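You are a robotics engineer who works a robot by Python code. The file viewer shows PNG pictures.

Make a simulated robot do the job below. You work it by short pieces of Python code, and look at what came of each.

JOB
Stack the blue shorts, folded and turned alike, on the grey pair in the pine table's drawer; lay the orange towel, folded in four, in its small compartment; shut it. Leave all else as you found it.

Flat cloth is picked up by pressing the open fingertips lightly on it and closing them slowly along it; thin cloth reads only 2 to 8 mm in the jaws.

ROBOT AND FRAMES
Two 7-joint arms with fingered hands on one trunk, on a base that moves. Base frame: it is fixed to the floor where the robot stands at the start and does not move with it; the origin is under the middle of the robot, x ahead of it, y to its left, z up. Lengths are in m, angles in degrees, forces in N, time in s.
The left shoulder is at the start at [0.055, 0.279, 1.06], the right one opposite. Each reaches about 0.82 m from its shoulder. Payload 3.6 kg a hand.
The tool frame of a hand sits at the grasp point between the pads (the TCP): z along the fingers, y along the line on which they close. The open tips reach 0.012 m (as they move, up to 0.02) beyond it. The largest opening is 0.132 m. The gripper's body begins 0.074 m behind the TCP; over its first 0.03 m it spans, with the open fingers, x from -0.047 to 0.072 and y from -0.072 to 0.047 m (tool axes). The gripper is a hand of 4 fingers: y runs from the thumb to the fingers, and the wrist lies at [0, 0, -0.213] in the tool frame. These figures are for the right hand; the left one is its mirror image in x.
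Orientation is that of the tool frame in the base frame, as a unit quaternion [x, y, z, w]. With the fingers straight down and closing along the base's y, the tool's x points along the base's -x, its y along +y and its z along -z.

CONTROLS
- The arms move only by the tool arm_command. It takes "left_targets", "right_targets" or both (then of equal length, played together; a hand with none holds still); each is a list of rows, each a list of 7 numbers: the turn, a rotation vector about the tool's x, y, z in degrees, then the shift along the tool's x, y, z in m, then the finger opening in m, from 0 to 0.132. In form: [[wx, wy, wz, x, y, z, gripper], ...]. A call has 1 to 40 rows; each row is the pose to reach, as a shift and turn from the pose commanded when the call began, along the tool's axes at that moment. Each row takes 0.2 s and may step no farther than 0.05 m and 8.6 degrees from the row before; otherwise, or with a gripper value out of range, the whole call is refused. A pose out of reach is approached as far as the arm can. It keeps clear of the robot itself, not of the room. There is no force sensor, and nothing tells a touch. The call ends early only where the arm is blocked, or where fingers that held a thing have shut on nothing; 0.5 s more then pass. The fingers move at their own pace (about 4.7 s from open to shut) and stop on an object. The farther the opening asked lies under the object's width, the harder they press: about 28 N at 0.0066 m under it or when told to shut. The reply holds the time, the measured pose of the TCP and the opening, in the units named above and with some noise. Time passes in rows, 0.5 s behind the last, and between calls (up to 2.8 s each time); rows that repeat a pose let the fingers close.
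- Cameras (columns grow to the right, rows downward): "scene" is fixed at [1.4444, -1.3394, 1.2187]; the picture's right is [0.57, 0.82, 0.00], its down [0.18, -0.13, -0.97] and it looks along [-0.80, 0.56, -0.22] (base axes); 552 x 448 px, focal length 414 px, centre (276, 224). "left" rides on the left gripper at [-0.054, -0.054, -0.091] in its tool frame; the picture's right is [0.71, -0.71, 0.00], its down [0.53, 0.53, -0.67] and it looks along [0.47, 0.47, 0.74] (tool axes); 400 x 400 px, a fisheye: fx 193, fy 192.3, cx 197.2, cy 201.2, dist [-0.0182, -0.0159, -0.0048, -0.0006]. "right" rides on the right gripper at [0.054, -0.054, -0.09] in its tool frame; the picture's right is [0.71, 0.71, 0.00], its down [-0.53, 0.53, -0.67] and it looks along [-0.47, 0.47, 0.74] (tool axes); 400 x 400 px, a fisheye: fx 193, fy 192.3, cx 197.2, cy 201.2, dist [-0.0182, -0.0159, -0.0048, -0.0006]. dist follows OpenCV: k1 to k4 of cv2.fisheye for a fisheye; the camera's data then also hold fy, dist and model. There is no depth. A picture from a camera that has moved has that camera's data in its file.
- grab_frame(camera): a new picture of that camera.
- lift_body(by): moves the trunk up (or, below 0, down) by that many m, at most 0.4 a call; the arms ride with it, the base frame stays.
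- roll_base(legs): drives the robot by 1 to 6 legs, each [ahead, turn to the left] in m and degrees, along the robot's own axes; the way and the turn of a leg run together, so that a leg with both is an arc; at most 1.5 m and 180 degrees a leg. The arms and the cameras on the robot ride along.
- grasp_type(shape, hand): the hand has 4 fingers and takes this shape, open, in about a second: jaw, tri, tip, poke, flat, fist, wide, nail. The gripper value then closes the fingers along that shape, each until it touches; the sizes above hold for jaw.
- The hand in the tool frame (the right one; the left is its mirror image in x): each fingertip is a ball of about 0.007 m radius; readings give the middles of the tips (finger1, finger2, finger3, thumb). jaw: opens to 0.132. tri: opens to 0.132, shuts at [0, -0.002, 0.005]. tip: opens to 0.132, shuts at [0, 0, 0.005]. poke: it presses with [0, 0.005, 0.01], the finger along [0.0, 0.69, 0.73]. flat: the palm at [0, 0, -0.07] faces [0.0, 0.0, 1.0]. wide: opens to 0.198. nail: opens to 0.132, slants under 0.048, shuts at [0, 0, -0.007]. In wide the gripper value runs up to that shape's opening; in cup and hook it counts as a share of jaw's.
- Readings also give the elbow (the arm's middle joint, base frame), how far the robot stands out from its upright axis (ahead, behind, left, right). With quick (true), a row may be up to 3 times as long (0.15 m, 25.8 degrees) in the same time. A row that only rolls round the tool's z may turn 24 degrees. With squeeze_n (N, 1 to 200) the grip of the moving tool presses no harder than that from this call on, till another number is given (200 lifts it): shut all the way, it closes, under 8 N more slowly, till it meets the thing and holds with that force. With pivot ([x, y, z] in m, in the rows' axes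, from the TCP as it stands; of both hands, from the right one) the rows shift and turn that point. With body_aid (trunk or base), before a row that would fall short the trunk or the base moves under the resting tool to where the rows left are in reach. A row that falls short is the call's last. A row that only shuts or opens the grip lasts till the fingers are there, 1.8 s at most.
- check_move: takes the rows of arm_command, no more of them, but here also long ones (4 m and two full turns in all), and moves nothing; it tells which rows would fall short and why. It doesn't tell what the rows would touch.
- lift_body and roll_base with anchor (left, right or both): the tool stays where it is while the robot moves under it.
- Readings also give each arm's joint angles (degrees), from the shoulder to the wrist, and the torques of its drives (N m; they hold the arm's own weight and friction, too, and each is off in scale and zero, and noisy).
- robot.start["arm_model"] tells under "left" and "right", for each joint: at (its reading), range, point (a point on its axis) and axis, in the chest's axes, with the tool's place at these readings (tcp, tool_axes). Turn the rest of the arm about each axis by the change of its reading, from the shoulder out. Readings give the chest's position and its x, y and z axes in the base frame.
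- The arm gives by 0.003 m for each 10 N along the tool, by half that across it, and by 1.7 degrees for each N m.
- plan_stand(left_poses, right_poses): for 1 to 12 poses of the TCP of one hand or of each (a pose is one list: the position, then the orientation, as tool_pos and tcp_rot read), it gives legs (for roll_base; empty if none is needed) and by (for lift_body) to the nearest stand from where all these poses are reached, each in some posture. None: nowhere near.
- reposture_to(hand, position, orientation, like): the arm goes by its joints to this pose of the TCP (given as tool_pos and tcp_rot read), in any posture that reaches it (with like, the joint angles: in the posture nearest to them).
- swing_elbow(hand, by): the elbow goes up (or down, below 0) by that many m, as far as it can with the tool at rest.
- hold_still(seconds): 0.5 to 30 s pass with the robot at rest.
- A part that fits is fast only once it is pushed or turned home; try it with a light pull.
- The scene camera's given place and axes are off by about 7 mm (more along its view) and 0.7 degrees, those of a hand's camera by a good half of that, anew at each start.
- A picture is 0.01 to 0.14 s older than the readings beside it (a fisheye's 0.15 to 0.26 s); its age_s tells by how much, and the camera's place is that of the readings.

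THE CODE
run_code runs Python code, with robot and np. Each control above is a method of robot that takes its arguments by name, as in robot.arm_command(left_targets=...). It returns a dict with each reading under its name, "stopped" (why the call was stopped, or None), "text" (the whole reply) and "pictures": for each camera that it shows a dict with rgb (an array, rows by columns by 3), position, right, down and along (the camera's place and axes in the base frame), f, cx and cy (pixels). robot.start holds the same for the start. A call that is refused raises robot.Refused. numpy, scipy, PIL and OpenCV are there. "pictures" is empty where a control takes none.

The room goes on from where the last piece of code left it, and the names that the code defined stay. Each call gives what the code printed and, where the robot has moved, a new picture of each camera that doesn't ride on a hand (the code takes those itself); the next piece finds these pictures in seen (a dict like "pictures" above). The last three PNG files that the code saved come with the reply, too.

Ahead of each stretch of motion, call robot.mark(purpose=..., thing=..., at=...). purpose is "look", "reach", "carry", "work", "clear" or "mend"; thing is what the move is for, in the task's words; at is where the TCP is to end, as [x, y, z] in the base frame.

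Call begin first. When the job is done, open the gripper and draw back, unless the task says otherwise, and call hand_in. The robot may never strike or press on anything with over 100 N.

Request:
begin()

```text
The code runs in /workdir/runs/start0.
clock: 0.0
left_tool_pos: [0.5028, 0.2963, 0.8624]
left_tcp_rot: [-0.004, 1.0, 0.002, -0.001]
left_finger_gap: 0.1319
left_shape: jaw
left_fingertips: [[-0.0726, 0.0003, 0.0055], [0.0005, 0.0734, 0.0059], [0.0732, 0.0001, 0.0054], [-0.0003, -0.0732, 0.0057]]
left_joint angles: [67.0, 58.7, -47.9, 95.4, -97.0, 101.6, -42.2]
left_joint torques: [14.52, 6.49, 6.53, 0.79, 0.01, -0.02, -0.08]
left_elbow: [0.289, 0.4839, 1.0229]
right_tool_pos: [0.4893, -0.1448, 0.9284]
right_tcp_rot: [-0.001, 1.0, 0.001, 0.002]
right_finger_gap: 0.1319
right_shape: jaw
right_fingertips: [[0.0719, 0.0, 0.0045], [0.0001, 0.0712, 0.0054], [-0.0721, -0.0005, 0.0046], [0.0, -0.0731, 0.0052]]
right_joint angles: [120.0, 47.9, -108.0, 93.0, -59.1, 70.2, 147.1]
right_joint torques: [17.73, 4.16, 3.87, -2.18, 0.06, 0.05, 0.04]
right_elbow: [0.3169, -0.364, 1.2258]
trunk travel left (down, up): [-0.327, 0.348]
robot x, y, heading: [-0.0012, -0.0006, -0.0]
stands out: [0.58, 0.26, 0.56, 0.44]
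chest position: [0.0172, 0.0, 1.0503]
chest axes: [[0.997, 0.0, -0.0774], [0.0, 1.0, 0.0], [0.0774, 0.0, 0.997]]
at 0 s; pictures: scene
```

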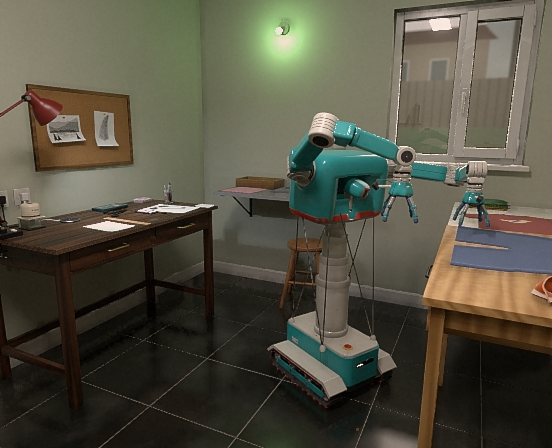

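```python
from PIL import Image
import cv2, json
print(robot.start.keys())
print(robot.start['arm_model'])
def save(p,name,s=2):
    im=Image.fromarray(p['rgb']); im=im.resize((im.width*s,im.height*s),Image.LANCZOS); im.save(name)
P={}
for c in ['scene','left','right']:
    r=robot.grab_frame(camera=c)
    p=r['pictures'][c]; P[c]=p
    print(c,{k:v for k,v in p.items() if k!='rgb'})
    save(p,c+'.png',2 if c!='scene' else 3)
```

```text
dict_keys(['stopped', 'text', 'clock', 'left_tool_pos', 'left_tcp_rot', 'left_finger_gap', 'left_shape', 'left_fingertips', 'left_joint angles', 'left_joint torques', 'left_elbow', 'right_tool_pos', 'right_tcp_rot', 'right_finger_gap', 'right_shape', 'right_fingertips', 'right_joint angles', 'right_joint torques', 'right_elbow', 'trunk travel left (down, up)', 'robot x, y, heading', 'stands out', 'chest position', 'chest axes', 'pictures', 'arm_model'])
{'left': {'at': [66.99, 58.71, -47.87, 95.45, -97.01, 101.6, -42.15], 'range': [[-66.0, 170.0], [-23.0, 147.0], [-147.0, 147.0], [2.0, 144.0], [-164.0, 164.0], [-115.0, 115.0], [-172.0, 172.0]], 'point': [[0.0188, 0.2146, 0.0014], [0.0373, 0.279, 0.0132], [0.1018, 0.3463, 0.0054], [0.2731, 0.4844, -0.0056], [0.3546, 0.437, 0.0156], [0.4811, 0.2957, 0.0646], [0.4854, 0.2959, 0.0097]], 'axis': [[0.0003, -0.9553, -0.2955], [0.39, -0.272, 0.8797], [-0.6892, -0.7198, 0.0829], [0.1205, -0.2267, -0.9665], [-0.6458, 0.7215, -0.2497], [0.7336, 0.677, 0.0588], [-0.0774, -0.0028, 0.997]], 'slides': [False, False, False, False, False, False, False], 'tcp': [0.4976, 0.2963, -0.1477], 'tool_axes': [[-0.997, -0.008, -0.0774], [-0.0082, 1.0, 0.0022], [0.0774, 0.0028, -0.997]]}, 'right': {'at': [120.02, 47.9, -108.04, 93.03, -59.11, 70.24, 147.13], 'range': [[-66.0, 170.0], [-23.0, 147.0], [-147.0, 147.0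], [2.0, 144.0], [-164.0, 164.0], [-115.0, 115.0], [-172.0, 172.0]], 'point': [[0.0188, -0.2146, 0.0014], [0.0362, -0.2737, 0.0303], [0.1058, -0.3075, 0.0829], [0.285, -0.3637, 0.1981], [0.3569, -0.3001, 0.1869], [0.4618, -0.1451, 0.1293], [0.4663, -0.145, 0.0744]], 'axis': [[-0.0003, -0.9553, 0.2955], [0.5011, -0.2559, -0.8267], [0.7439, -0.3608, 0.5626], [-0.3396, 0.521, 0.7831], [0.5355, 0.7916, -0.2944], [-0.8379, 0.5416, -0.068], [0.0816, 0.0012, -0.9967]], 'slides': [False, False, False, False, False, False, False], 'tcp': [0.4792, -0.1448, -0.0829], 'tool_axes': [[-0.9967, -0.0013, -0.0816], [-0.0014, 1.0, 0.001], [0.0816, 0.0012, -0.9967]]}}
scene {'position': array([ 1.4444, -1.3394,  1.2187]), 'right': array([0.573 , 0.8195, 0.    ]), 'down': array([ 0.1821, -0.1274, -0.975 ]), 'along': array([-0.799 ,  0.5587, -0.2223]), 'f': 414.5, 'cx': 276.0, 'cy': 224.0, 'age_s': 0.038}
left {'position': array([0.557 , 0.2425, 0.9528]), 'right': array([-0.701 , -0.7131, -0.0013]), 'down': array([-0.5295,  0.5193,  0.6708]), 'along': array([-0.4777,  0.4709, -0.7416]), 'f': 193.0, 'cx': 197.2, 'cy': 201.2, 'fy': 192.3, 'dist': array([-0.0182, -0.0159, -0.0048, -0.0006]), 'model': 'fisheye', 'age_s': 0.166}
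right {'position': array([ 0.4358, -0.1985,  1.0189]), 'right': array([-7.085e-01,  7.057e-01, -7.000e-04]), 'down': array([0.5231, 0.5259, 0.6708]), 'along': array([ 0.4737,  0.4749, -0.7418]), 'f': 193.0, 'cx': 197.2, 'cy': 201.2, 'fy': 192.3, 'dist': array([-0.0182, -0.0159, -0.0048, -0.0006]), 'model': 'fisheye', 'age_s': 0.176}
at 0 s; pictures: scene.png, left.png, right.png
```

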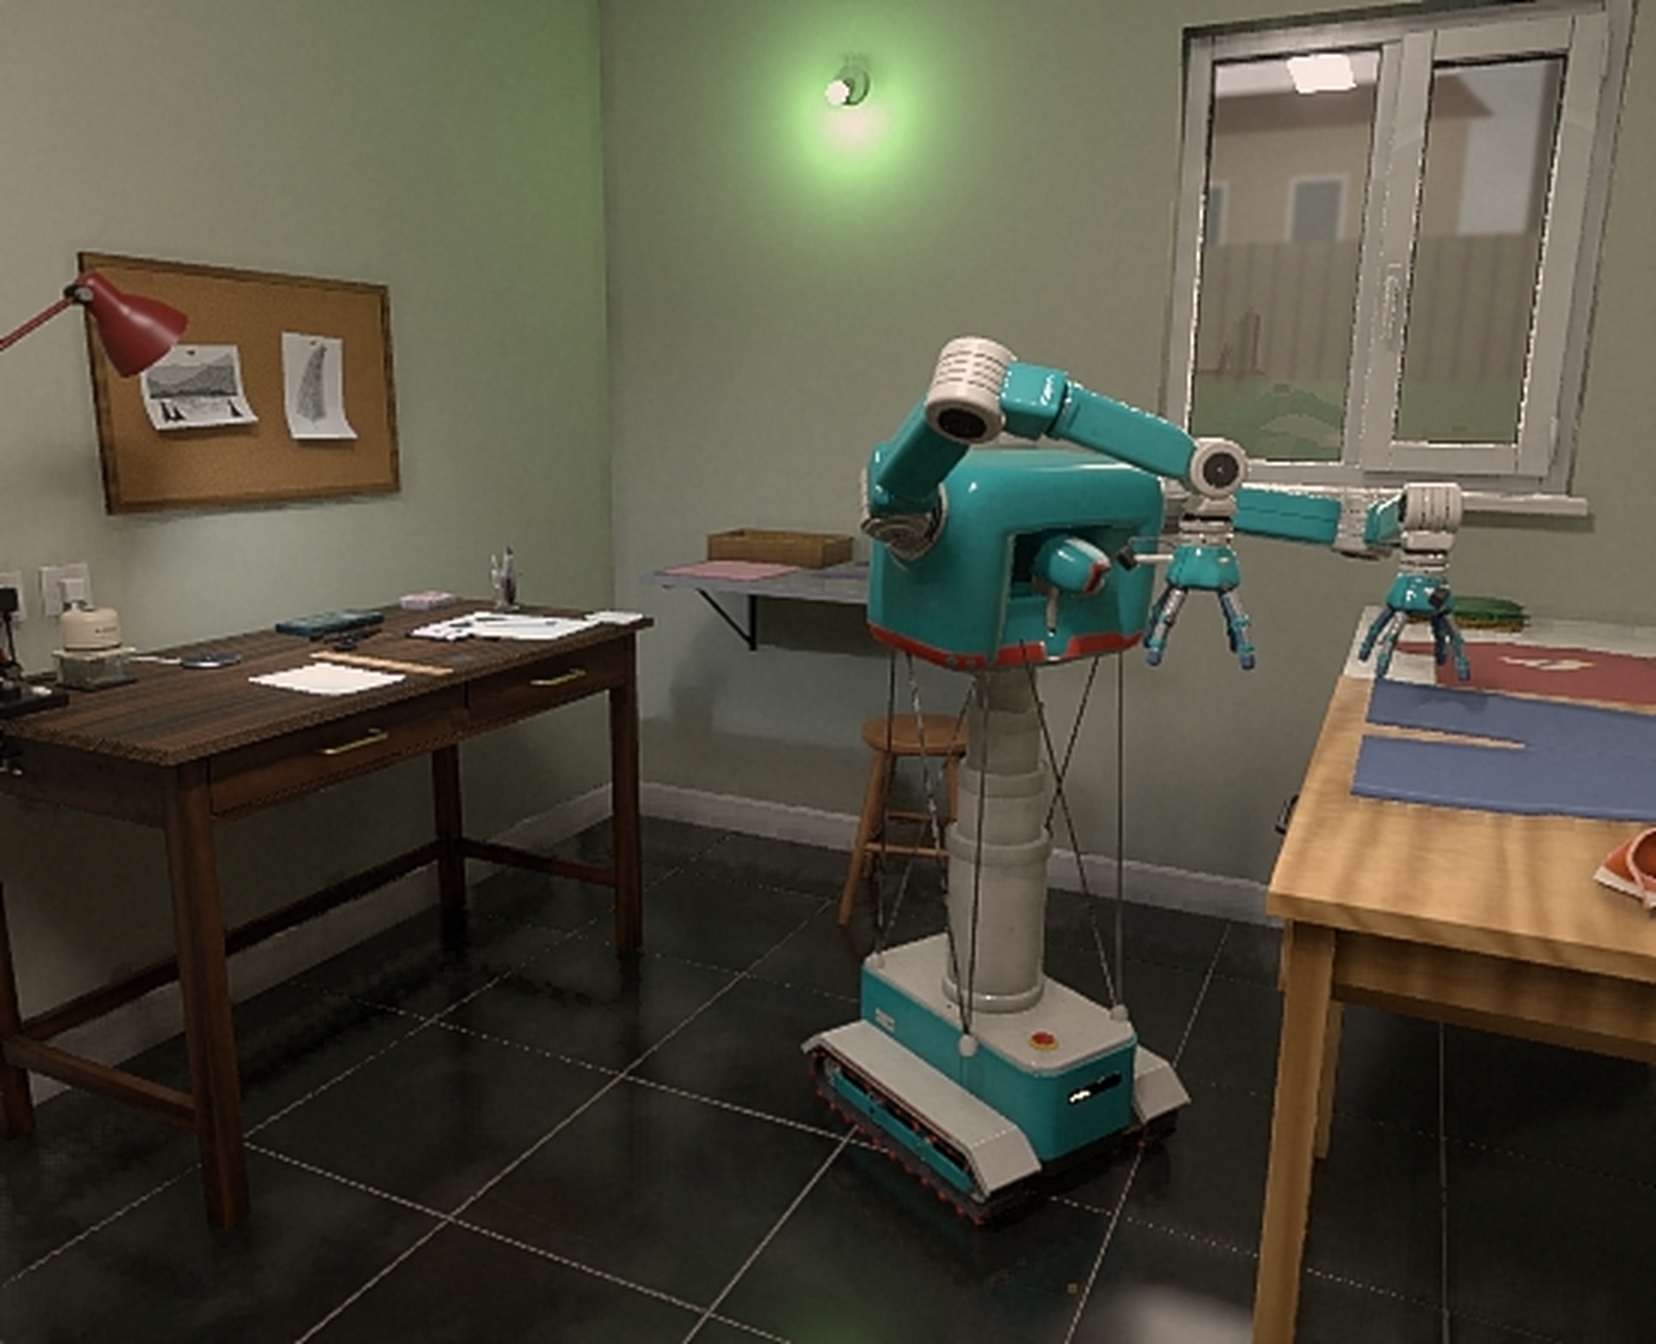

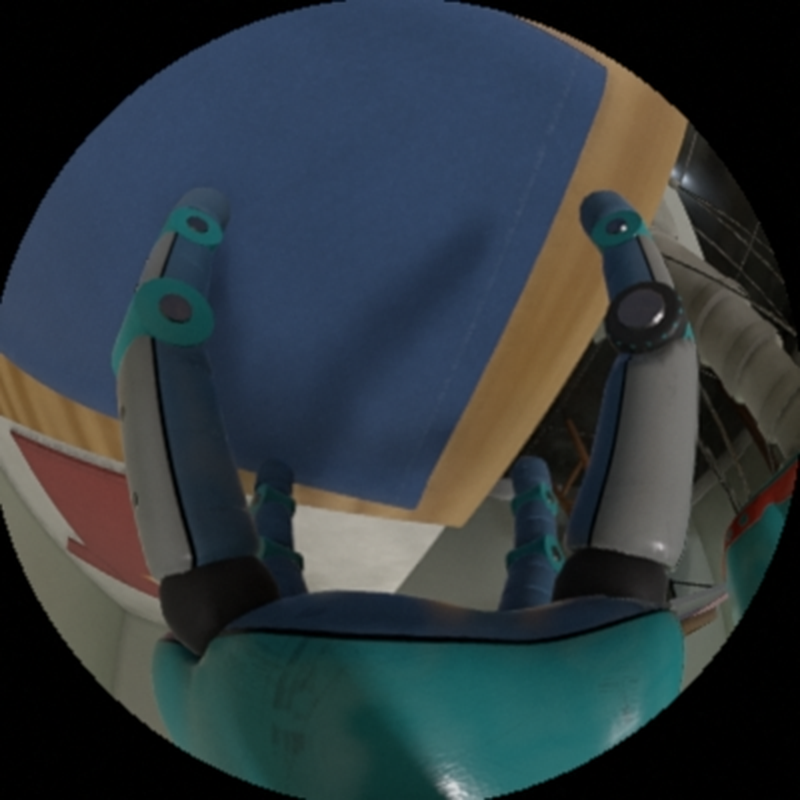

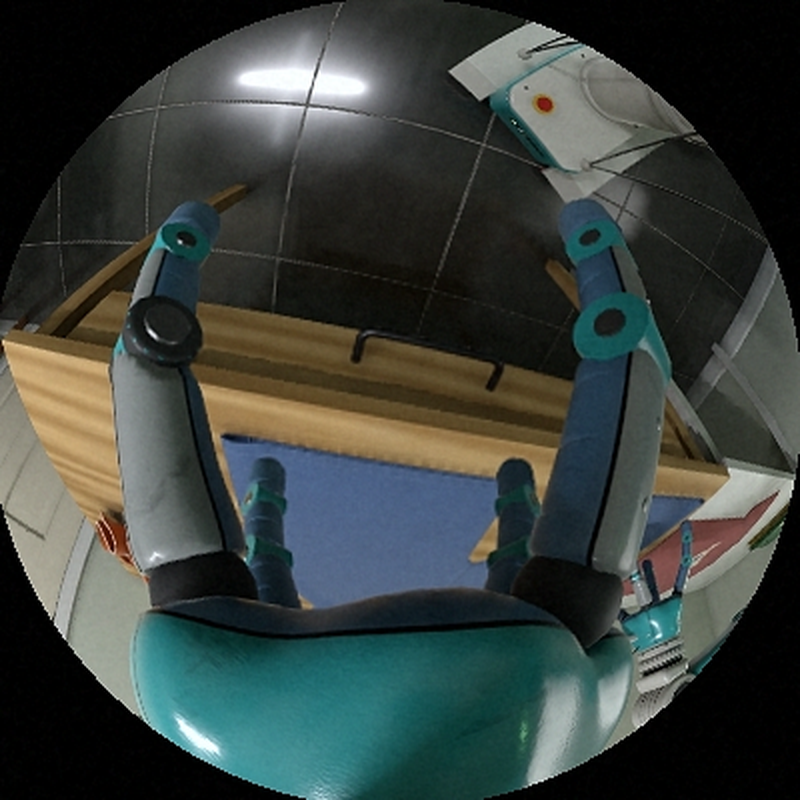

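```python
from scipy.spatial.transform import Rotation as R
def ray(p,u,v):
    if p.get('model')=='fisheye':
        x=(u-p['cx'])/p['f']; y=(v-p['cy'])/p['fy']
        td=np.hypot(x,y); k=p['dist']; t=td
        for _ in range(20):
            f=t*(1+k[0]*t**2+k[1]*t**4+k[2]*t**6+k[3]*t**8)-td
            df=1+3*k[0]*t**2+5*k[1]*t**4+7*k[2]*t**6+9*k[3]*t**8
            t-=f/df
        s=np.sin(t)/max(td,1e-9)
        d=np.array([x*s,y*s,np.cos(t)])
    else:
        d=np.array([(u-p['cx'])/p['f'],(v-p['cy'])/p['f'],1.]); d/=np.linalg.norm(d)
    return d[0]*p['right']+d[1]*p['down']+d[2]*p['along']
def proj(p,X):
    X=np.asarray(X,float); D=X-p['position']
    x=D@p['right']; y=D@p['down']; z=D@p['along']
    if p.get('model')=='fisheye':
        r=np.hypot(x,y); t=np.arctan2(r,z); k=p['dist']
        td=t*(1+k[0]*t**2+k[1]*t**4+k[2]*t**6+k[3]*t**8)
        td=np.where(t>1.3,5,td)
        s=td/np.maximum(r,1e-9)
        return np.stack([p['cx']+p['f']*x*s,p['cy']+p['fy']*y*s],-1)
    z=np.where(z<1e-3,1e-3,z)
    return np.stack([p['cx']+p['f']*x/z,p['cy']+p['f']*y/z],-1)
def onz(p,u,v,z):
    d=ray(p,u,v); t=(z-p['position'][2])/d[2]; return p['position']+t*d
def tri(obs):
    A=np.zeros((3,3)); b=np.zeros(3)
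    for p,u,v in obs:
        d=ray(p,u,v); M=np.eye(3)-np.outer(d,d); A+=M; b+=M@p['position']
    X=np.linalg.solve(A,b)
    return X,[np.round(proj(p,X)-[u,v],1) for p,u,v in obs]
def crop(p,box,name,s=6):
    im=Image.fromarray(p['rgb']).crop(box); im=im.resize((im.width*s,im.height*s),Image.BICUBIC); im.save(name)
np.set_printoptions(precision=4,suppress=True)
S,L,Rr=P['scene'],P['left'],P['right']
print(tri([(S,1270/3,893/3),(Rr,2,340/2)]))
print(tri([(S,1342/3,677/3),(Rr,727/2,476/2),(L,461/2,526/2)]))
print(tri([(S,1375/3,680/3),(Rr,704/2,500/2),(L,418/2,509/2)]))
print(tri([(S,1352/3,794/3),(Rr,222/2,435/2)]))
crop(S,(420,180,552,320),'a.png',8)
crop(Rr,(20,220,120,320),'b.png',8)
```

```text
(array([ 0.833 , -0.4397,  0.7891]), [array([ 0.3, -0.1]), array([-0. , -0.3])])
(array([0.3335, 0.4041, 0.7908]), [array([-3.5, -3.2]), array([-1.9, -0.5]), array([-7.8, -4.7])])
(array([0.3851, 0.4087, 0.7965]), [array([-3.8, -3.5]), array([-2.2, -1.8]), array([-10.3,  -4. ])])
(array([ 0.7199, -0.1395,  0.7928]), [array([ 0.6, -0.4]), array([-0. , -1.2])])
at 0 s; pictures: a.png, b.png
```

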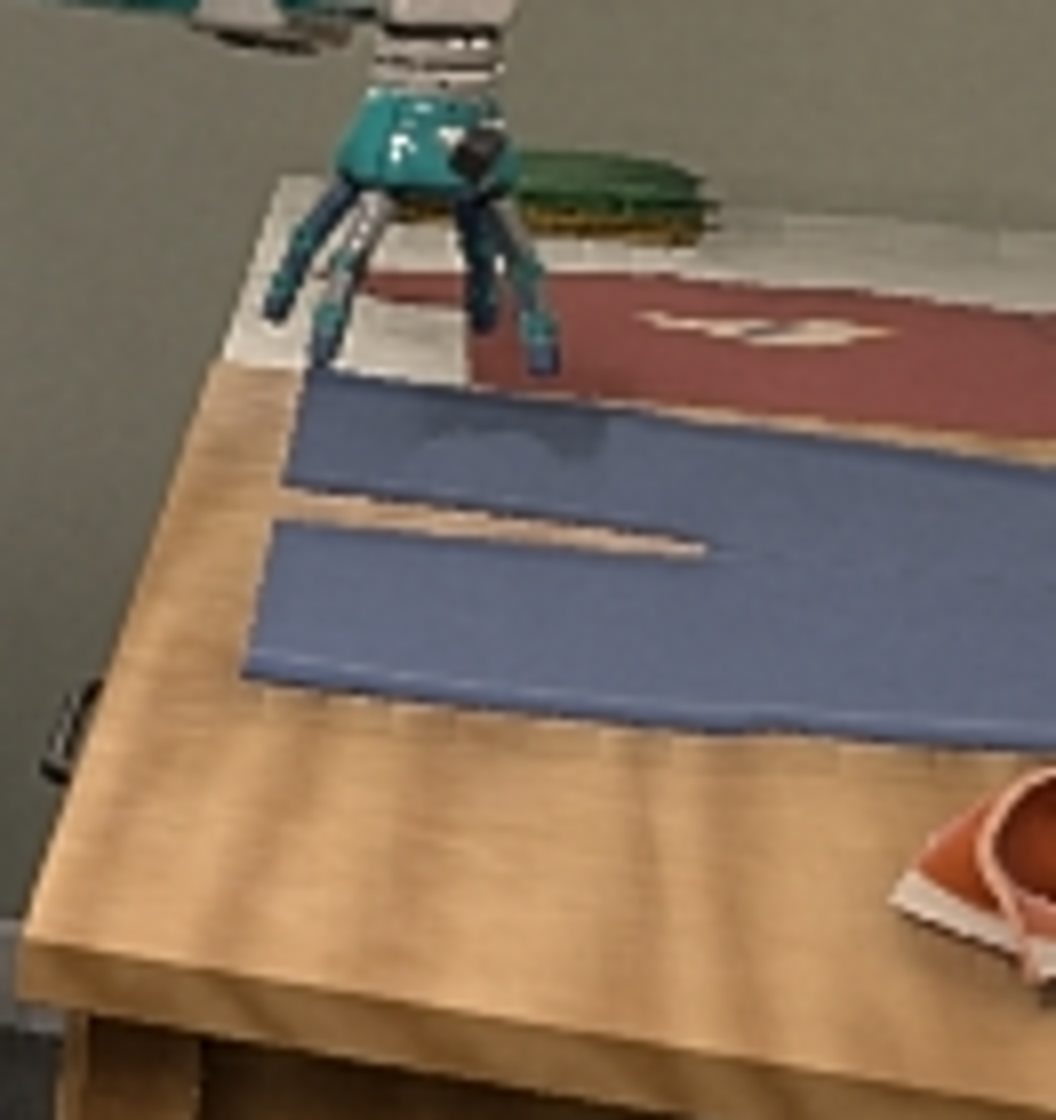

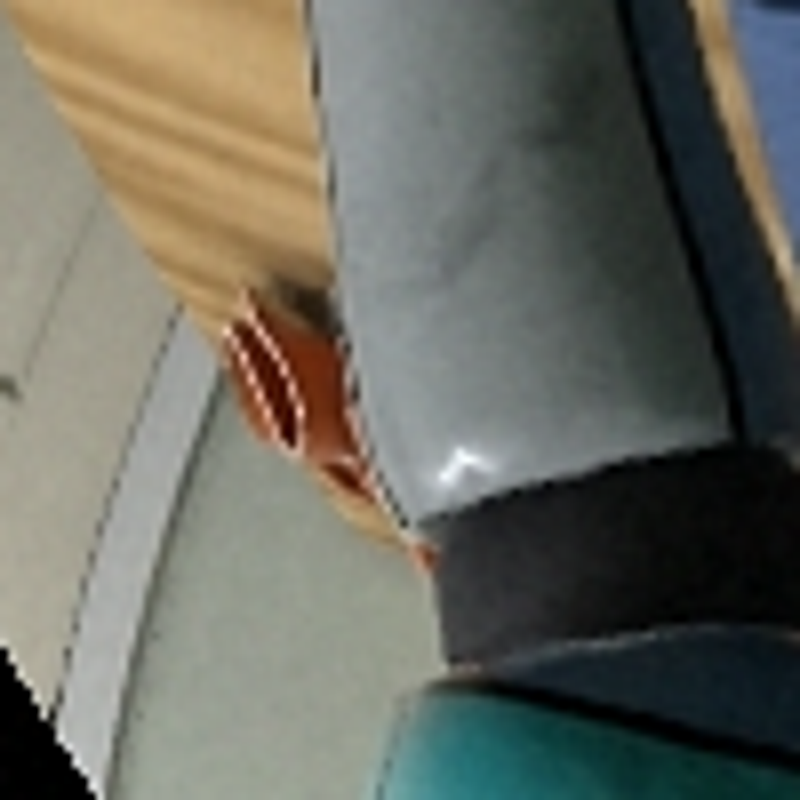

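```python
ZT=0.79
C0=np.array([0.833,-0.44,0]); ang=np.radians(30.6)
nA=np.array([np.cos(ang),np.sin(ang),0]); nB=np.array([-np.sin(ang),np.cos(ang),0]); nZ=np.array([0,0,1.])
def T2B(a,b,z): return C0+a*nA+b*nB+z*nZ
def B2T(X):
    D=np.asarray(X)-C0; return np.array([D@nA,D@nB,D[2]])
def ortho(p,z,ar=(-0.2,0.9),br=(-0.2,1.6),res=0.002,grid=0.1,name=None):
    a=np.arange(ar[1],ar[0],-res); b=np.arange(br[1],br[0],-res)
    A,B=np.meshgrid(a,b,indexing='ij')
    X=C0+A[...,None]*nA+B[...,None]*nB+z*nZ
    uv=proj(p,X).astype(np.float32)
    im=cv2.remap(p['rgb'],uv[...,0],uv[...,1],cv2.INTER_CUBIC)
    im=np.ascontiguousarray(im)
    if grid:
        ov=im.copy()
        for g in np.arange(np.ceil(ar[0]/grid-1e-6)*grid,ar[1],grid):
            r=int(round((ar[1]-g)/res)); cv2.line(ov,(0,r),(im.shape[1],r),(255,255,0),1)
        for g in np.arange(np.ceil(br[0]/grid-1e-6)*grid,br[1],grid):
            c=int(round((br[1]-g)/res)); cv2.line(ov,(c,0),(c,im.shape[0]),(255,255,0),1)
        im=cv2.addWeighted(im,0.75,ov,0.25,0)
        for g in np.arange(np.ceil(ar[0]/grid-1e-6)*grid,ar[1],grid):
            r=int(round((ar[1]-g)/res)); cv2.putText(im,'%.2f'%g,(2,r-2),0,0.4,(255,255,0),1)
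        for g in np.arange(np.ceil(br[0]/grid-1e-6)*grid,br[1],grid):
            c=int(round((br[1]-g)/res)); cv2.putText(im,'%.2f'%g,(c+2,12),0,0.4,(255,255,0),1)
    if name: Image.fromarray(im).save(name)
    return im
for c in P: ortho(P[c],ZT,name='o_'+c+'.png',res=0.0016)
print(B2T([0,0,0]))
print([B2T(x[0]) for x in [tri([(Rr,360/2,333/2),(S,1280/3,830/3)]),tri([(Rr,501/2,364/2),(S,1292/3,800/3)])]])
```

```text
[-0.493   0.8028  0.    ]
[array([-0.0216,  0.4267,  0.702 ]), array([-0.0186,  0.5793,  0.6937])]
at 0 s; pictures: o_scene.png, o_left.png, o_right.png
```

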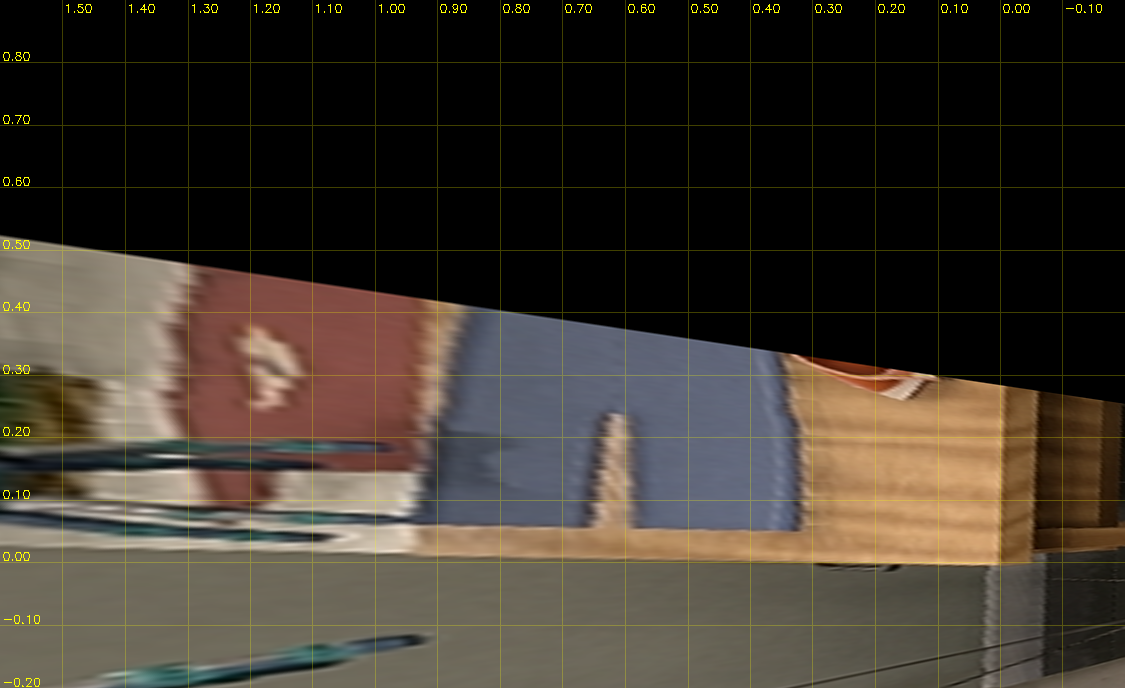

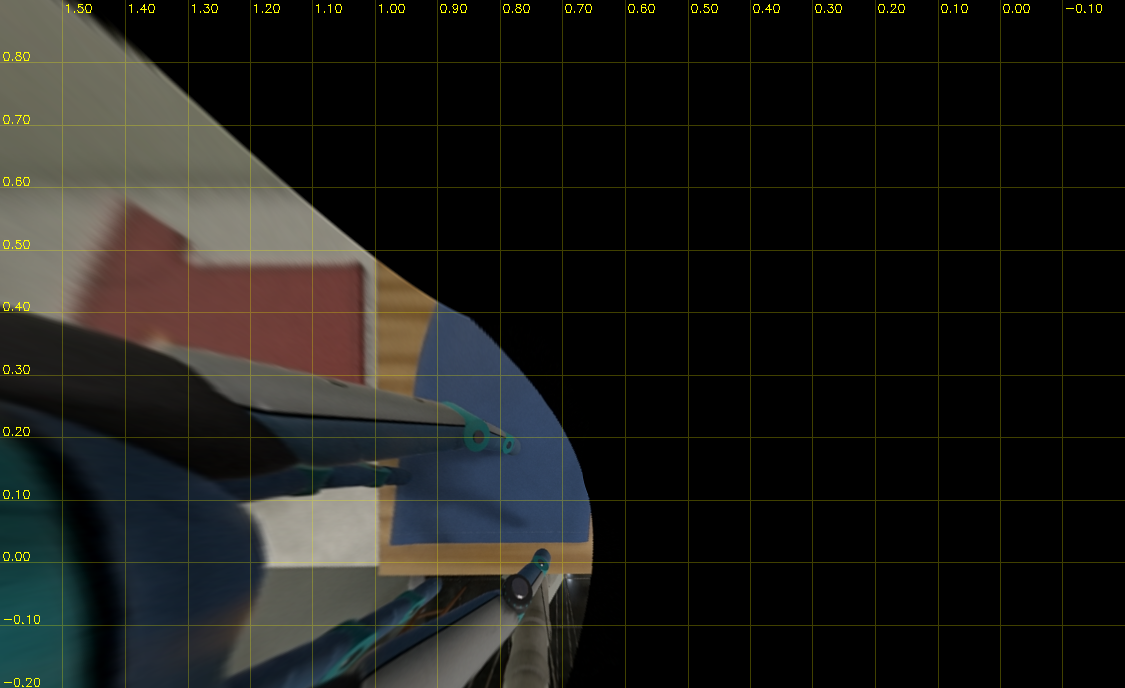

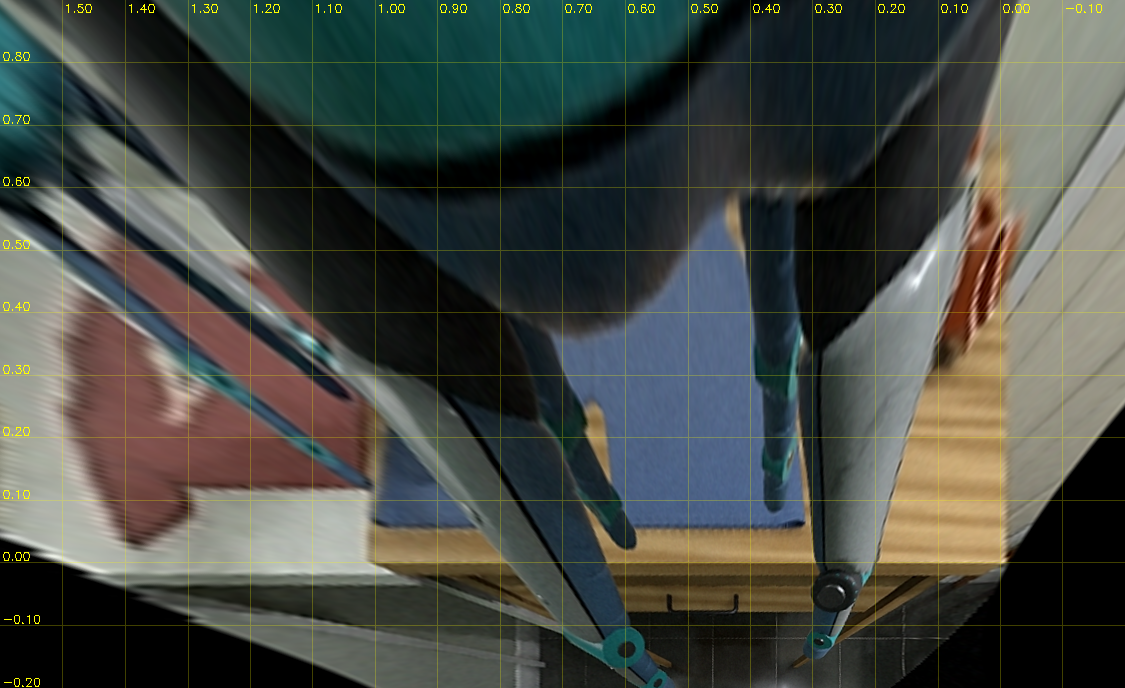

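```python
print('anchors',tri([(S,968/3,1046/3),(Rr,528/2,55/2)]),tri([(S,1121/3,1015/3),(Rr,587/2,167/2)]))
def ony(p,u,v,y):
    d=ray(p,u,v); t=(y-p['position'][1])/d[1]; return p['position']+t*d
print('cable top R',ony(S,982/3,675/3,-0.1),'cable top L',ony(S,1120/3,657/3,0.1))
print('chest corner',ony(S,960/3,668/3,-0.2), ony(S,1145/3,635/3,0.2),'head',ony(S,1110/3,575/3,0))
print('track front',onz(S,985/3,1222/3,0),onz(S,1175/3,1130/3,0))
crop(Rr,(140,140,290,230),'a.png',8)
crop(S,(410,240,460,320),'b.png',14)
crop(S,(260,130,440,420),'c.png',4)
```

```text
anchors (array([ 0.1158, -0.15  ,  0.216 ]), [array([-1.3, -0.4]), array([-0.2,  1.1])]) (array([0.1778, 0.1307, 0.2079]), [array([-1.2, -0. ]), array([-0.2,  1.2])])
cable top R [ 0.0778 -0.1     0.7968] cable top L [0.1695 0.1    0.8161]
chest corner [ 0.1416 -0.2     0.8322] [0.1306 0.2    0.833 ] head [0.2314 0.     0.9591]
track front [ 0.2396 -0.2097  0.    ] [0.2453 0.2127 0.    ]
at 0 s; pictures: a.png, b.png, c.png
```

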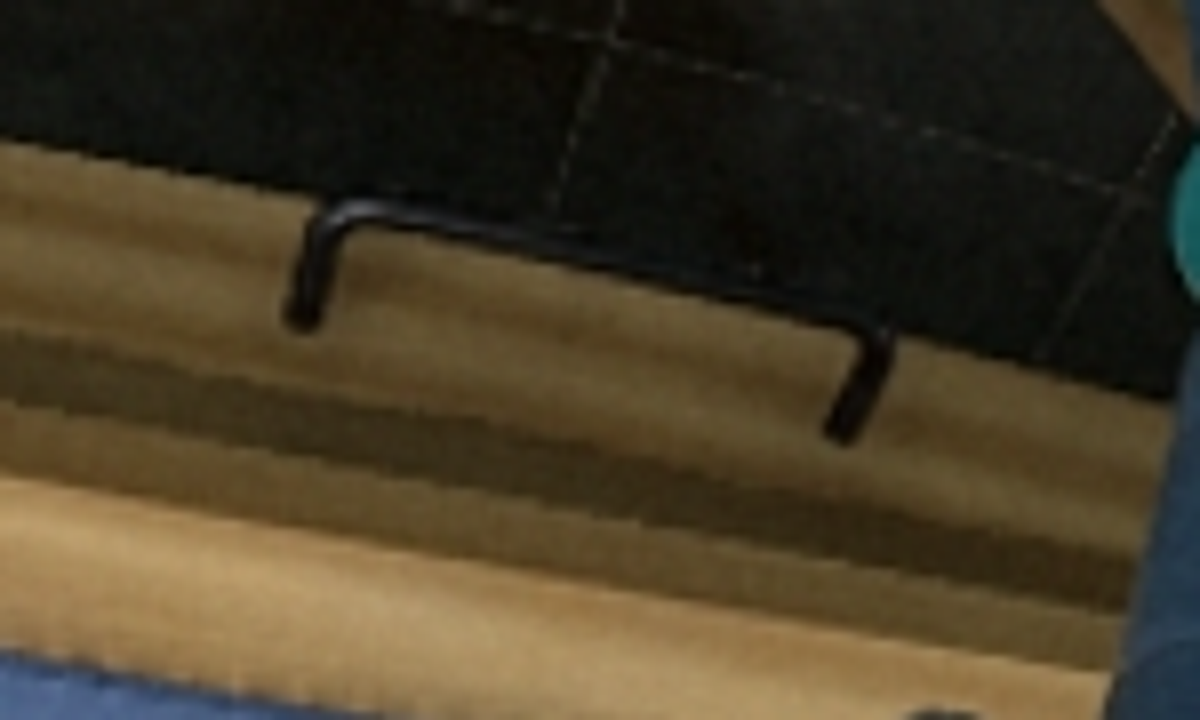

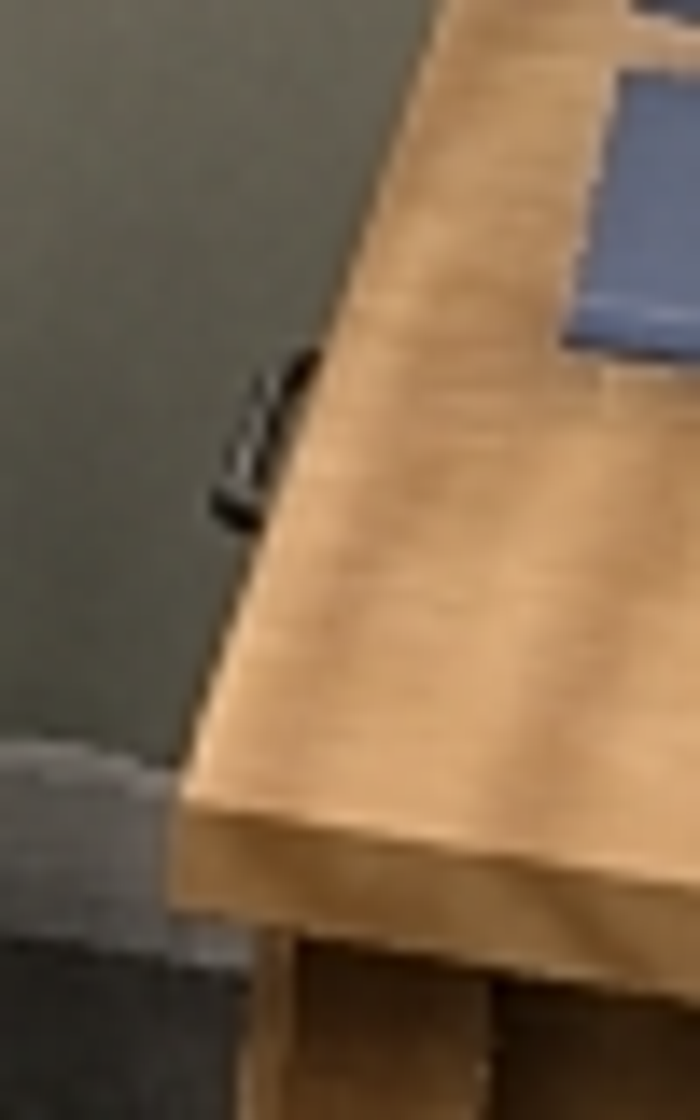

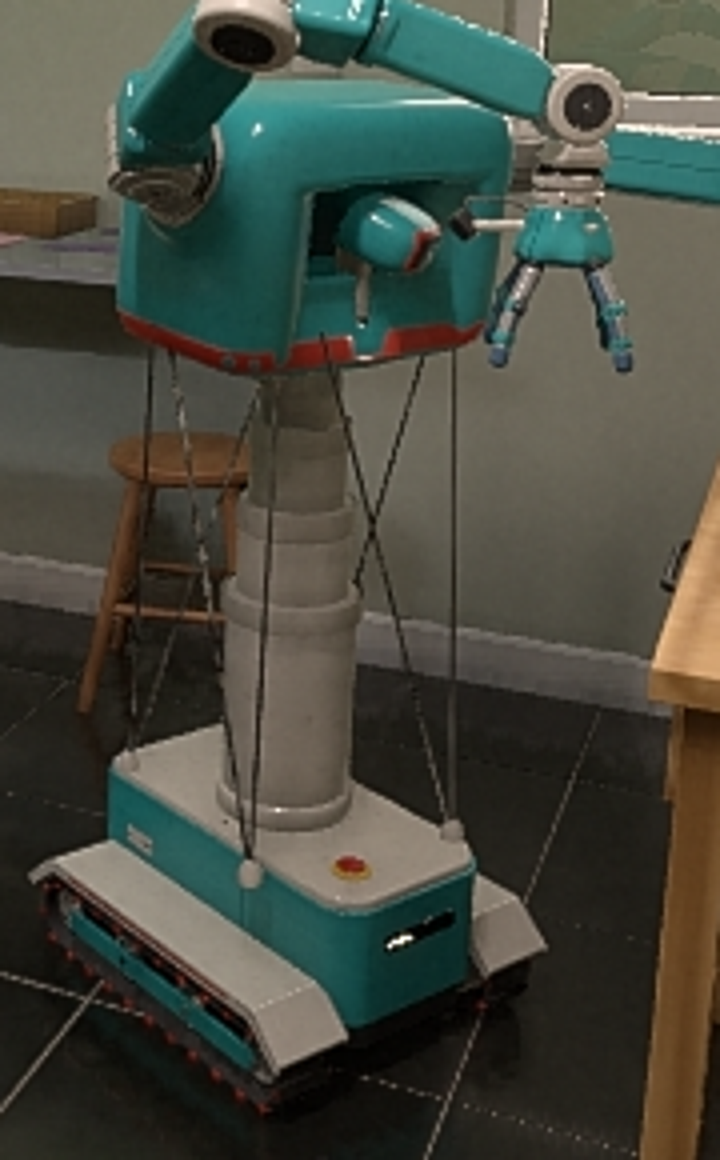

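```python
from scipy.spatial.transform import Slerp
from scipy.interpolate import CubicSpline, PchipInterpolator
from scipy.optimize import least_squares
h1,_=tri([(Rr,183.1-.5,166.2-.5),(S,425.9,276.1)]); h2,_=tri([(Rr,250-.5,181-.5),(S,430.4,266.3)])
print(B2T(h1),B2T(h2),B2T(onz(Rr,177.2,179.7,0.70)),B2T(onz(Rr,244.5,193.9,0.70)))
def MT(): return np.stack([nA,nB,nZ],1)
last=dict(robot.start)
CMD={}
def meas(h,r=None):
    r=r or last
    return np.array(r[h+'_tool_pos']),R.from_quat(r[h+'_tcp_rot']).as_matrix()
def sync(hands=('left','right')):
    for h in hands:
        p,M=meas(h); g=CMD[h][2] if h in CMD else 0.132
        CMD[h]=[p,M,g]
sync()
def Rot(h,zd,cd):
    z=np.array(zd,float); z/=np.linalg.norm(z); c=np.array(cd,float); c-=z*(c@z); c/=np.linalg.norm(c); s=np.cross(z,c)
    if h=='right': x=(c+s); y=(s-c)
    else: x=(s-c); y=(-c-s)
    return np.stack([x/2**.5,y/2**.5,z],1)
def RT(h,camyaw=0,tilt=0,tdir=0):
    # table-frame orientation: fingers down, camera side at heading camyaw, then fingers tilted toward heading tdir
    c=np.radians(camyaw); M=Rot(h,[0,0,-1],[np.cos(c),np.sin(c),0]); t=np.radians(tdir)
    ax=np.array([np.sin(t),-np.cos(t),0])
    return R.from_rotvec(ax*np.radians(tilt)).as_matrix()@M
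def cur(h):
    p,M,g=CMD[h]; return B2T(p),MT().T@M,g
def build(wps,n=None,v=0.04,w=7.5,ease=True,smooth=True):
    # wps: {hand:[(pos,rot,grip),...]} in table frame (None keeps); same count for both hands
    D={}
    for h,l in wps.items():
        pts=[cur(h)]
        for q in l:
            pp,MM,gg=pts[-1]
            pts.append((np.array(q[0],float) if q[0] is not None else pp, q[1] if len(q)>1 and q[1] is not None else MM, q[2] if len(q)>2 and q[2] is not None else gg))
        D[h]=pts
    K=len(next(iter(D.values())))
    seg=[]
    for i in range(K-1):
        c=0.3
        for h,pts in D.items():
            c=max(c,np.linalg.norm(pts[i+1][0]-pts[i][0])/v,np.degrees(R.from_matrix(pts[i][1].T@pts[i+1][1]).magnitude())/w)
        seg.append(c)
    s=np.r_[0,np.cumsum(seg)]
    N=n or int(np.ceil(s[-1]+(1.5 if ease else 0)))
    while True:
        if ease and N>=4:
            vel=np.ones(N); vel[0]=vel[-1]=0.4; 
            if N>=6: vel[1]=vel[-2]=0.85
        else: vel=np.ones(N)
        t=np.clip(np.cumsum(vel)/vel.sum()*s[-1],0,s[-1])
        out={}; ok=True
        for h,pts in D.items():
            Pp=np.array([q[0] for q in pts])
            pos=PchipInterpolator(s,Pp)(t) if (smooth and K>2) else np.stack([np.interp(t,s,Pp[:,k]) for k in range(3)],1)
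            rot=Slerp(s,R.from_matrix([q[1] for q in pts]))(t)
            g=np.interp(t,s,[q[2] for q in pts])
            out[h]=[(pos[i],rot[i].as_matrix(),g[i]) for i in range(N)]
            pv=pts[0]
            for q in out[h]:
                if np.linalg.norm(q[0]-pv[0])>0.049 or np.degrees(R.from_matrix(pv[1].T@q[1]).magnitude())>8.4: ok=False
                pv=q
        if ok: return out
        N+=1
def torows(h,l):
    p0,M0,_=cur(h)
    rows=[]
    for p,M,g in l:
        rows.append([float(x) for x in np.r_[np.degrees(R.from_matrix(M0.T@M).as_rotvec()),M0.T@(p-p0),np.clip(g,0,GMAX[h])]])
    return rows
GMAX={'left':0.132,'right':0.132}
def check(tr):
    r=robot.check_move(**{h+'_targets':torows(h,l[:40]) for h,l in tr.items()}); print(r['text']); return r
def status():
    for h in ('left','right'):
        p,M=meas(h); c=CMD[h]
        print(h,'T',B2T(p),'err',B2T(p)-B2T(c[0]),'rerr %.1f'%np.degrees(R.from_matrix(c[1].T@M).magnitude()),'gap',last[h+'_finger_gap'],'q',last[h+'_joint angles'],'elb',B2T(last[h+'_elbow']))
    x=last['robot x, y, heading']; print('base',B2T([x[0],x[1],0])[:2],'hd %.1f'%(x[2]-np.degrees(ang)),'chest',B2T(last['chest position']),'t',last['clock'])
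def upd(r):
    for k,v_ in r.items():
        if k!='pictures': last[k]=v_
    if r.get('stopped'): print('STOPPED:',r['stopped']); print(r['text'][:900])
def play(tr,quiet=False,**kw):
    N=len(next(iter(tr.values())))
    for i in range(0,N,40):
        r=robot.arm_command(**{h+'_targets':torows(h,l[i:i+40]) for h,l in tr.items()},**kw); upd(r)
        for h,l in tr.items():
            p,M,g=l[i:i+40][-1]; CMD[h]=[T2B(*p),MT()@M,g]
        if r.get('stopped'): break
    if not quiet: status()
    return r
def mark(purpose,thing,at): robot.mark(purpose=purpose,thing=thing,at=[float(x) for x in T2B(*at)])
PICS=[]
def snap(c,name=None,s=2):
    r=robot.grab_frame(camera=c); p=r['pictures'][c]; PICS.append(p)
    if name: save(p,name,s)
    return p
# kinematics
AM=robot.start['arm_model']
def fk(h,q):
    m=AM[h]; Rm=np.eye(3); t=np.zeros(3); pts=[]
    for i in range(7):
        a=np.array(m['axis'][i]); a=a/np.linalg.norm(a); p=np.array(m['point'][i])
        pts.append(Rm@p+t)
        Ri=R.from_rotvec(a*np.radians(q[i]-m['at'][i])).as_matrix()
        t=Rm@(p-Ri@p)+t; Rm=Rm@Ri
    return Rm@np.array(m['tcp'])+t,Rm@np.array(m['tool_axes']).T,np.array(pts)
def chest_now():
    return B2T(last['chest position']),MT().T@np.array(last['chest axes']).T
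def chest_at(a,b,hd,z=1.05):
    Z=R.from_euler('z',hd,degrees=True).as_matrix()
    return np.array([a,b,0])+Z@np.array([0.0172,0,z]),Z@np.array(robot.start['chest axes']).T
def ik(h,p,M,q0,ch=None):
    cp,cM=ch or chest_now(); pl=cM.T@(np.array(p)-cp); Ml=cM.T@M; rg=np.array(AM[h]['range']); q0=np.clip(q0,rg[:,0]+2.1,rg[:,1]-2.1)
    def f(q):
        a,b,_=fk(h,q); return np.r_[(a-pl)*1000,R.from_matrix(Ml.T@b).as_rotvec()*200,(q-q0)*0.02]
    s=least_squares(f,q0,bounds=(rg[:,0]+2,rg[:,1]-2),max_nfev=60)
    return s.x,np.linalg.norm(s.fun[:3]),np.degrees(np.linalg.norm(s.fun[3:6])/200),(cM@fk(h,s.x)[2].T).T+cp
def sim(tr,ch=None,q0=None,every=4):
    res={}
    for h,l in tr.items():
        q=np.array((q0 or {}).get(h,last[h+'_joint angles']),float)
        for i,(p,M,g) in enumerate(l):
            q,e,er,pts=ik(h,p,M,q,ch)
            if i%every==0 or i==len(l)-1: print(h,i,np.round(p,3),np.round(q),'e %.1f %.1f'%(e,er),'elb',np.round(pts[3],2))
        res[h]=q
    return res
status()
tr=build({'right':[((-0.17,0.45,0.85),RT('right',-85,35,0),0.10),((-0.11,0.503,0.725),RT('right',0,72,0),0.07)],
          'left':[((0.10,0.73,1.0),RT('left',-40,20,-20),0.132),((0.08,0.60,1.10),RT('left',-20,42,-20),0.132)]})
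print(len(tr['left'])); sim(tr); check(tr)
```

```text
[-0.0247  0.4312  0.7022] [-0.0208  0.5756  0.6951] [0.0131 0.4278 0.7   ] [0.0131 0.5774 0.7   ]
left T [0.0906 0.8018 0.8624] err [0. 0. 0.] rerr 0.0 gap 0.1319 q [67.0, 58.7, -47.9, 95.4, -97.0, 101.6, -42.2] elb [0.0021 1.0722 1.0229]
right T [-0.1456  0.429   0.9284] err [0. 0. 0.] rerr 0.0 gap 0.1319 q [120.0, 47.9, -108.0, 93.0, -59.1, 70.2, 147.1] elb [-0.4055  0.3281  1.2258]
base [-0.4944  0.8029] hd -30.6 chest [-0.4782  0.794   1.0503] t 0.0
26
right 0 [-0.148  0.429  0.926] [ 120.   48. -108.   95.  -61.   69.  146.] e 0.0 0.0 elb [-0.41  0.33  1.23]
right 4 [-0.162  0.434  0.905] [ 121.   53. -110.  111.  -79.   58.  138.] e 0.0 0.0 elb [-0.43  0.31  1.23]
right 8 [-0.169  0.441  0.878] [ 118.   57. -113.  124. -105.   48.  132.] e 0.0 0.0 elb [-0.44  0.3   1.22]
right 12 [-0.17   0.451  0.847] [ 111.   59. -115.  130. -134.   43.  125.] e 0.0 0.0 elb [-0.45  0.28  1.19]
right 16 [-0.162  0.464  0.812] [ 102.   51. -116.  133. -162.   60.  120.] e 0.0 0.0 elb [-0.41  0.28  1.14]
right 20 [-0.141  0.481  0.772] [  -3.  -21.   -4.  123. -162.   63.  -58.] e 10.8 8.3 elb [-0.55  0.64  0.76]
right 24 [-0.113  0.501  0.73 ] [  -4.  -17.  -11.  111. -159.   43.  -84.] e 0.0 0.0 elb [-0.57  0.63  0.75]
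right 25 [-0.11   0.503  0.725] [  -4.  -15.  -12.  109. -157.   41.  -86.] e 0.0 0.0 elb [-0.57  0.62  0.75]
left 0 [0.091 0.8   0.868] [ 67.  59. -48.  95. -97. 102. -41.] e 0.0 0.0 elb [0.   1.07 1.02]
left 4 [0.097 0.781 0.917] [ 72.  59. -45.  97. -99. 103. -27.] e 0.0 0.0 elb [0.01 1.06 1.04]
left 8 [0.099 0.757 0.963] [  77.   57.  -44.   98. -102.  104.  -13.] e 0.0 0.0 elb [0.01 1.04 1.06]
left 12 [0.1   0.727 1.003] [  83.   53.  -45.   97. -106.  107.    0.] e 0.0 0.0 elb [0.01 1.02 1.08]
left 16 [0.097 0.693 1.039] [  88.   49.  -45.   95. -111.  106.    8.] e 0.0 0.0 elb [0.01 0.99 1.1 ]
left 20 [0.091 0.651 1.071] [  93.   44.  -47.   92. -118.  106.   16.] e 0.0 0.0 elb [0.   0.95 1.11]
left 24 [0.081 0.605 1.098] [  98.   37.  -50.   87. -125.  105.   24.] e 0.0 0.0 elb [-0.01  0.91  1.13]
left 25 [0.08 0.6  1.1 ] [  99.   36.  -50.   86. -125.  105.   24.] e 0.0 0.0 elb [-0.01  0.91  1.13]
right hand would fall short: row 19, 20, 21, 22, 23, 24, 25, 26 (row 19: joint 5 at its end (1 is at the shoulder); short by 0.012 m and 7.0 degrees; another posture of the arm reaches the last pose; with body_aid the robot looks for a place from which the rows are in reach)
left fingertips at the last pose, as now bent (base frame): [[0.626, 0.176, 1.133], [0.551, 0.162, 1.063], [0.57, 0.06, 1.064], [0.645, 0.074, 1.133]]
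right fingertips at the last pose, as now bent (base frame): [[0.525, -0.097, 0.773], [0.498, -0.113, 0.677], [0.446, -0.025, 0.676], [0.473, -0.008, 0.774]]
at 0 s; pictures: scene
```

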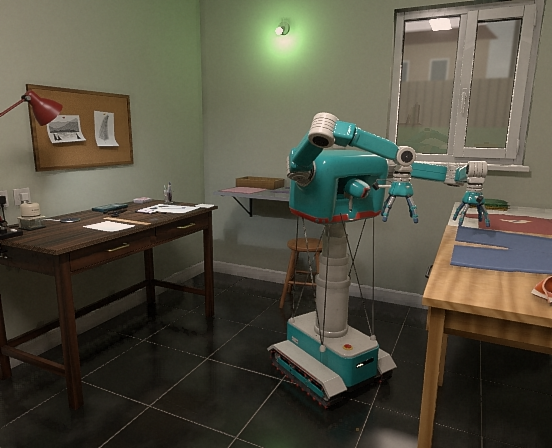

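```python
for tilt,td in [(35,0),(45,0),(40,-25)]:
    print('=====',tilt,td)
    M=RT('right',180,tilt,td); zd=M[:,2]; G=np.array([-0.022,0.503,0.70])
    tr=build({'right':[(G-0.10*zd,M,0.07),(G,M,0.05),(G+[-0.27,0,0],M,0.05)]},smooth=False)
    sim(tr); check(tr)
```

```text
===== 35 0
right 0 [-0.14   0.435  0.917] [ 119.   48. -109.   95.  -61.   66.  150.] e 0.0 0.0 elb [-0.4   0.33  1.22]
right 4 [-0.09   0.491  0.806] [ 131.   21. -145.  101.  -54.    4.  170.] e 7.5 5.7 elb [-0.33  0.45  1.24]
right 8 [-0.046  0.503  0.7  ] [ 113.   12. -145.   81.  -55.    0.  170.] e 13.5 10.2 elb [-0.29  0.45  1.13]
right 12 [-0.203  0.503  0.7  ] [ 113.   21. -145.  125.    3.  -48.  106.] e 0.0 0.0 elb [-0.31  0.41  1.15]
right 15 [-0.292  0.503  0.7  ] [ 103.   29. -145.  140.   -2.  -66.   97.] e 0.0 0.0 elb [-0.33  0.35  1.11]
right hand would fall short: row 5, 6, 7, 8, 9, 10, 11, 12, 13, 14, 15, 16 (row 5: joint 3, 7 at its end (1 is at the shoulder); short by 0.024 m and 6.0 degrees; another posture of the arm reaches the last pose; with body_aid the robot looks for a place from which the rows are in reach)
right fingertips at the last pose, as now bent (base frame): [[0.266, -0.132, 0.668], [0.337, -0.089, 0.727], [0.389, -0.177, 0.727], [0.317, -0.22, 0.668]]
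===== 45 0
right 0 [-0.142  0.433  0.919] [ 119.   48. -109.   95.  -61.   66.  150.] e 0.0 0.0 elb [-0.41  0.33  1.22]
right 4 [-0.112  0.476  0.828] [ 134.   28. -145.  107.  -60.    5.  170.] e 7.0 5.2 elb [-0.36  0.43  1.26]
right 8 [-0.05   0.503  0.728] [ 116.   13. -145.  100.    3.  -34.  113.] e 0.0 0.0 elb [-0.29  0.45  1.15]
right 12 [-0.132  0.503  0.7  ] [ 110.   16. -145.  114.   -2.  -50.  111.] e 0.0 0.0 elb [-0.3   0.42  1.13]
right 16 [-0.277  0.503  0.7  ] [  96.   30. -145.  138.  -12.  -76.   96.] e 0.0 0.0 elb [-0.34  0.34  1.07]
right 17 [-0.292  0.503  0.7  ] [  94.   32. -145.  140.  -14.  -79.   94.] e 0.0 0.0 elb [-0.35  0.33  1.06]
right hand would fall short: row 5, 6, 7, 8, 9, 10, 11, 12, 13, 14, 15, 16, 17, 18 (row 5: joint 3, 7 at its end (1 is at the shoulder); short by 0.019 m and 5.0 degrees; another posture of the arm reaches the last pose; with body_aid the robot looks for a place from which the rows are in reach)
right fingertips at the last pose, as now bent (base frame): [[0.271, -0.128, 0.662], [0.333, -0.092, 0.734], [0.385, -0.179, 0.734], [0.323, -0.217, 0.661]]
===== 40 -25
right 0 [-0.141  0.436  0.918] [ 120.   47. -109.   95.  -62.   66.  151.] e 0.0 0.0 elb [-0.4   0.33  1.22]
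right 4 [-0.098  0.502  0.818] [ 138.   13. -145.   99.  -49.   15.  170.] e 12.3 9.3 elb [-0.33  0.51  1.26]
right 8 [-0.027  0.505  0.706] [ 114.    3. -145.   69.  -54.   18.  170.] e 25.1 18.0 elb [-0.28  0.49  1.12]
right 12 [-0.167  0.503  0.7  ] [ 121.   15. -145.   97.  -56.   11.  170.] e 40.7 30.6 elb [-0.3   0.45  1.18]
right 16 [-0.292  0.503  0.7  ] [ 119.   32. -145.  116.  -71.    9.  170.] e 58.8 41.2 elb [-0.35  0.37  1.2 ]
right hand would fall short: row 4, 5, 6, 7, 8, 9, 10, 11, 12, 13, 14, 15, 16, 17 (row 4: joint 3, 7 at its end (1 is at the shoulder); short by 0.004 m and 1.0 degrees; another posture of the arm reaches the last pose; with body_aid the robot looks for a place from which the rows are in reach)
right fingertips at the last pose, as now bent (base frame): [[0.274, -0.136, 0.654], [0.34, -0.086, 0.713], [0.382, -0.175, 0.741], [0.316, -0.226, 0.682]]
at 0 s; pictures: scene
```

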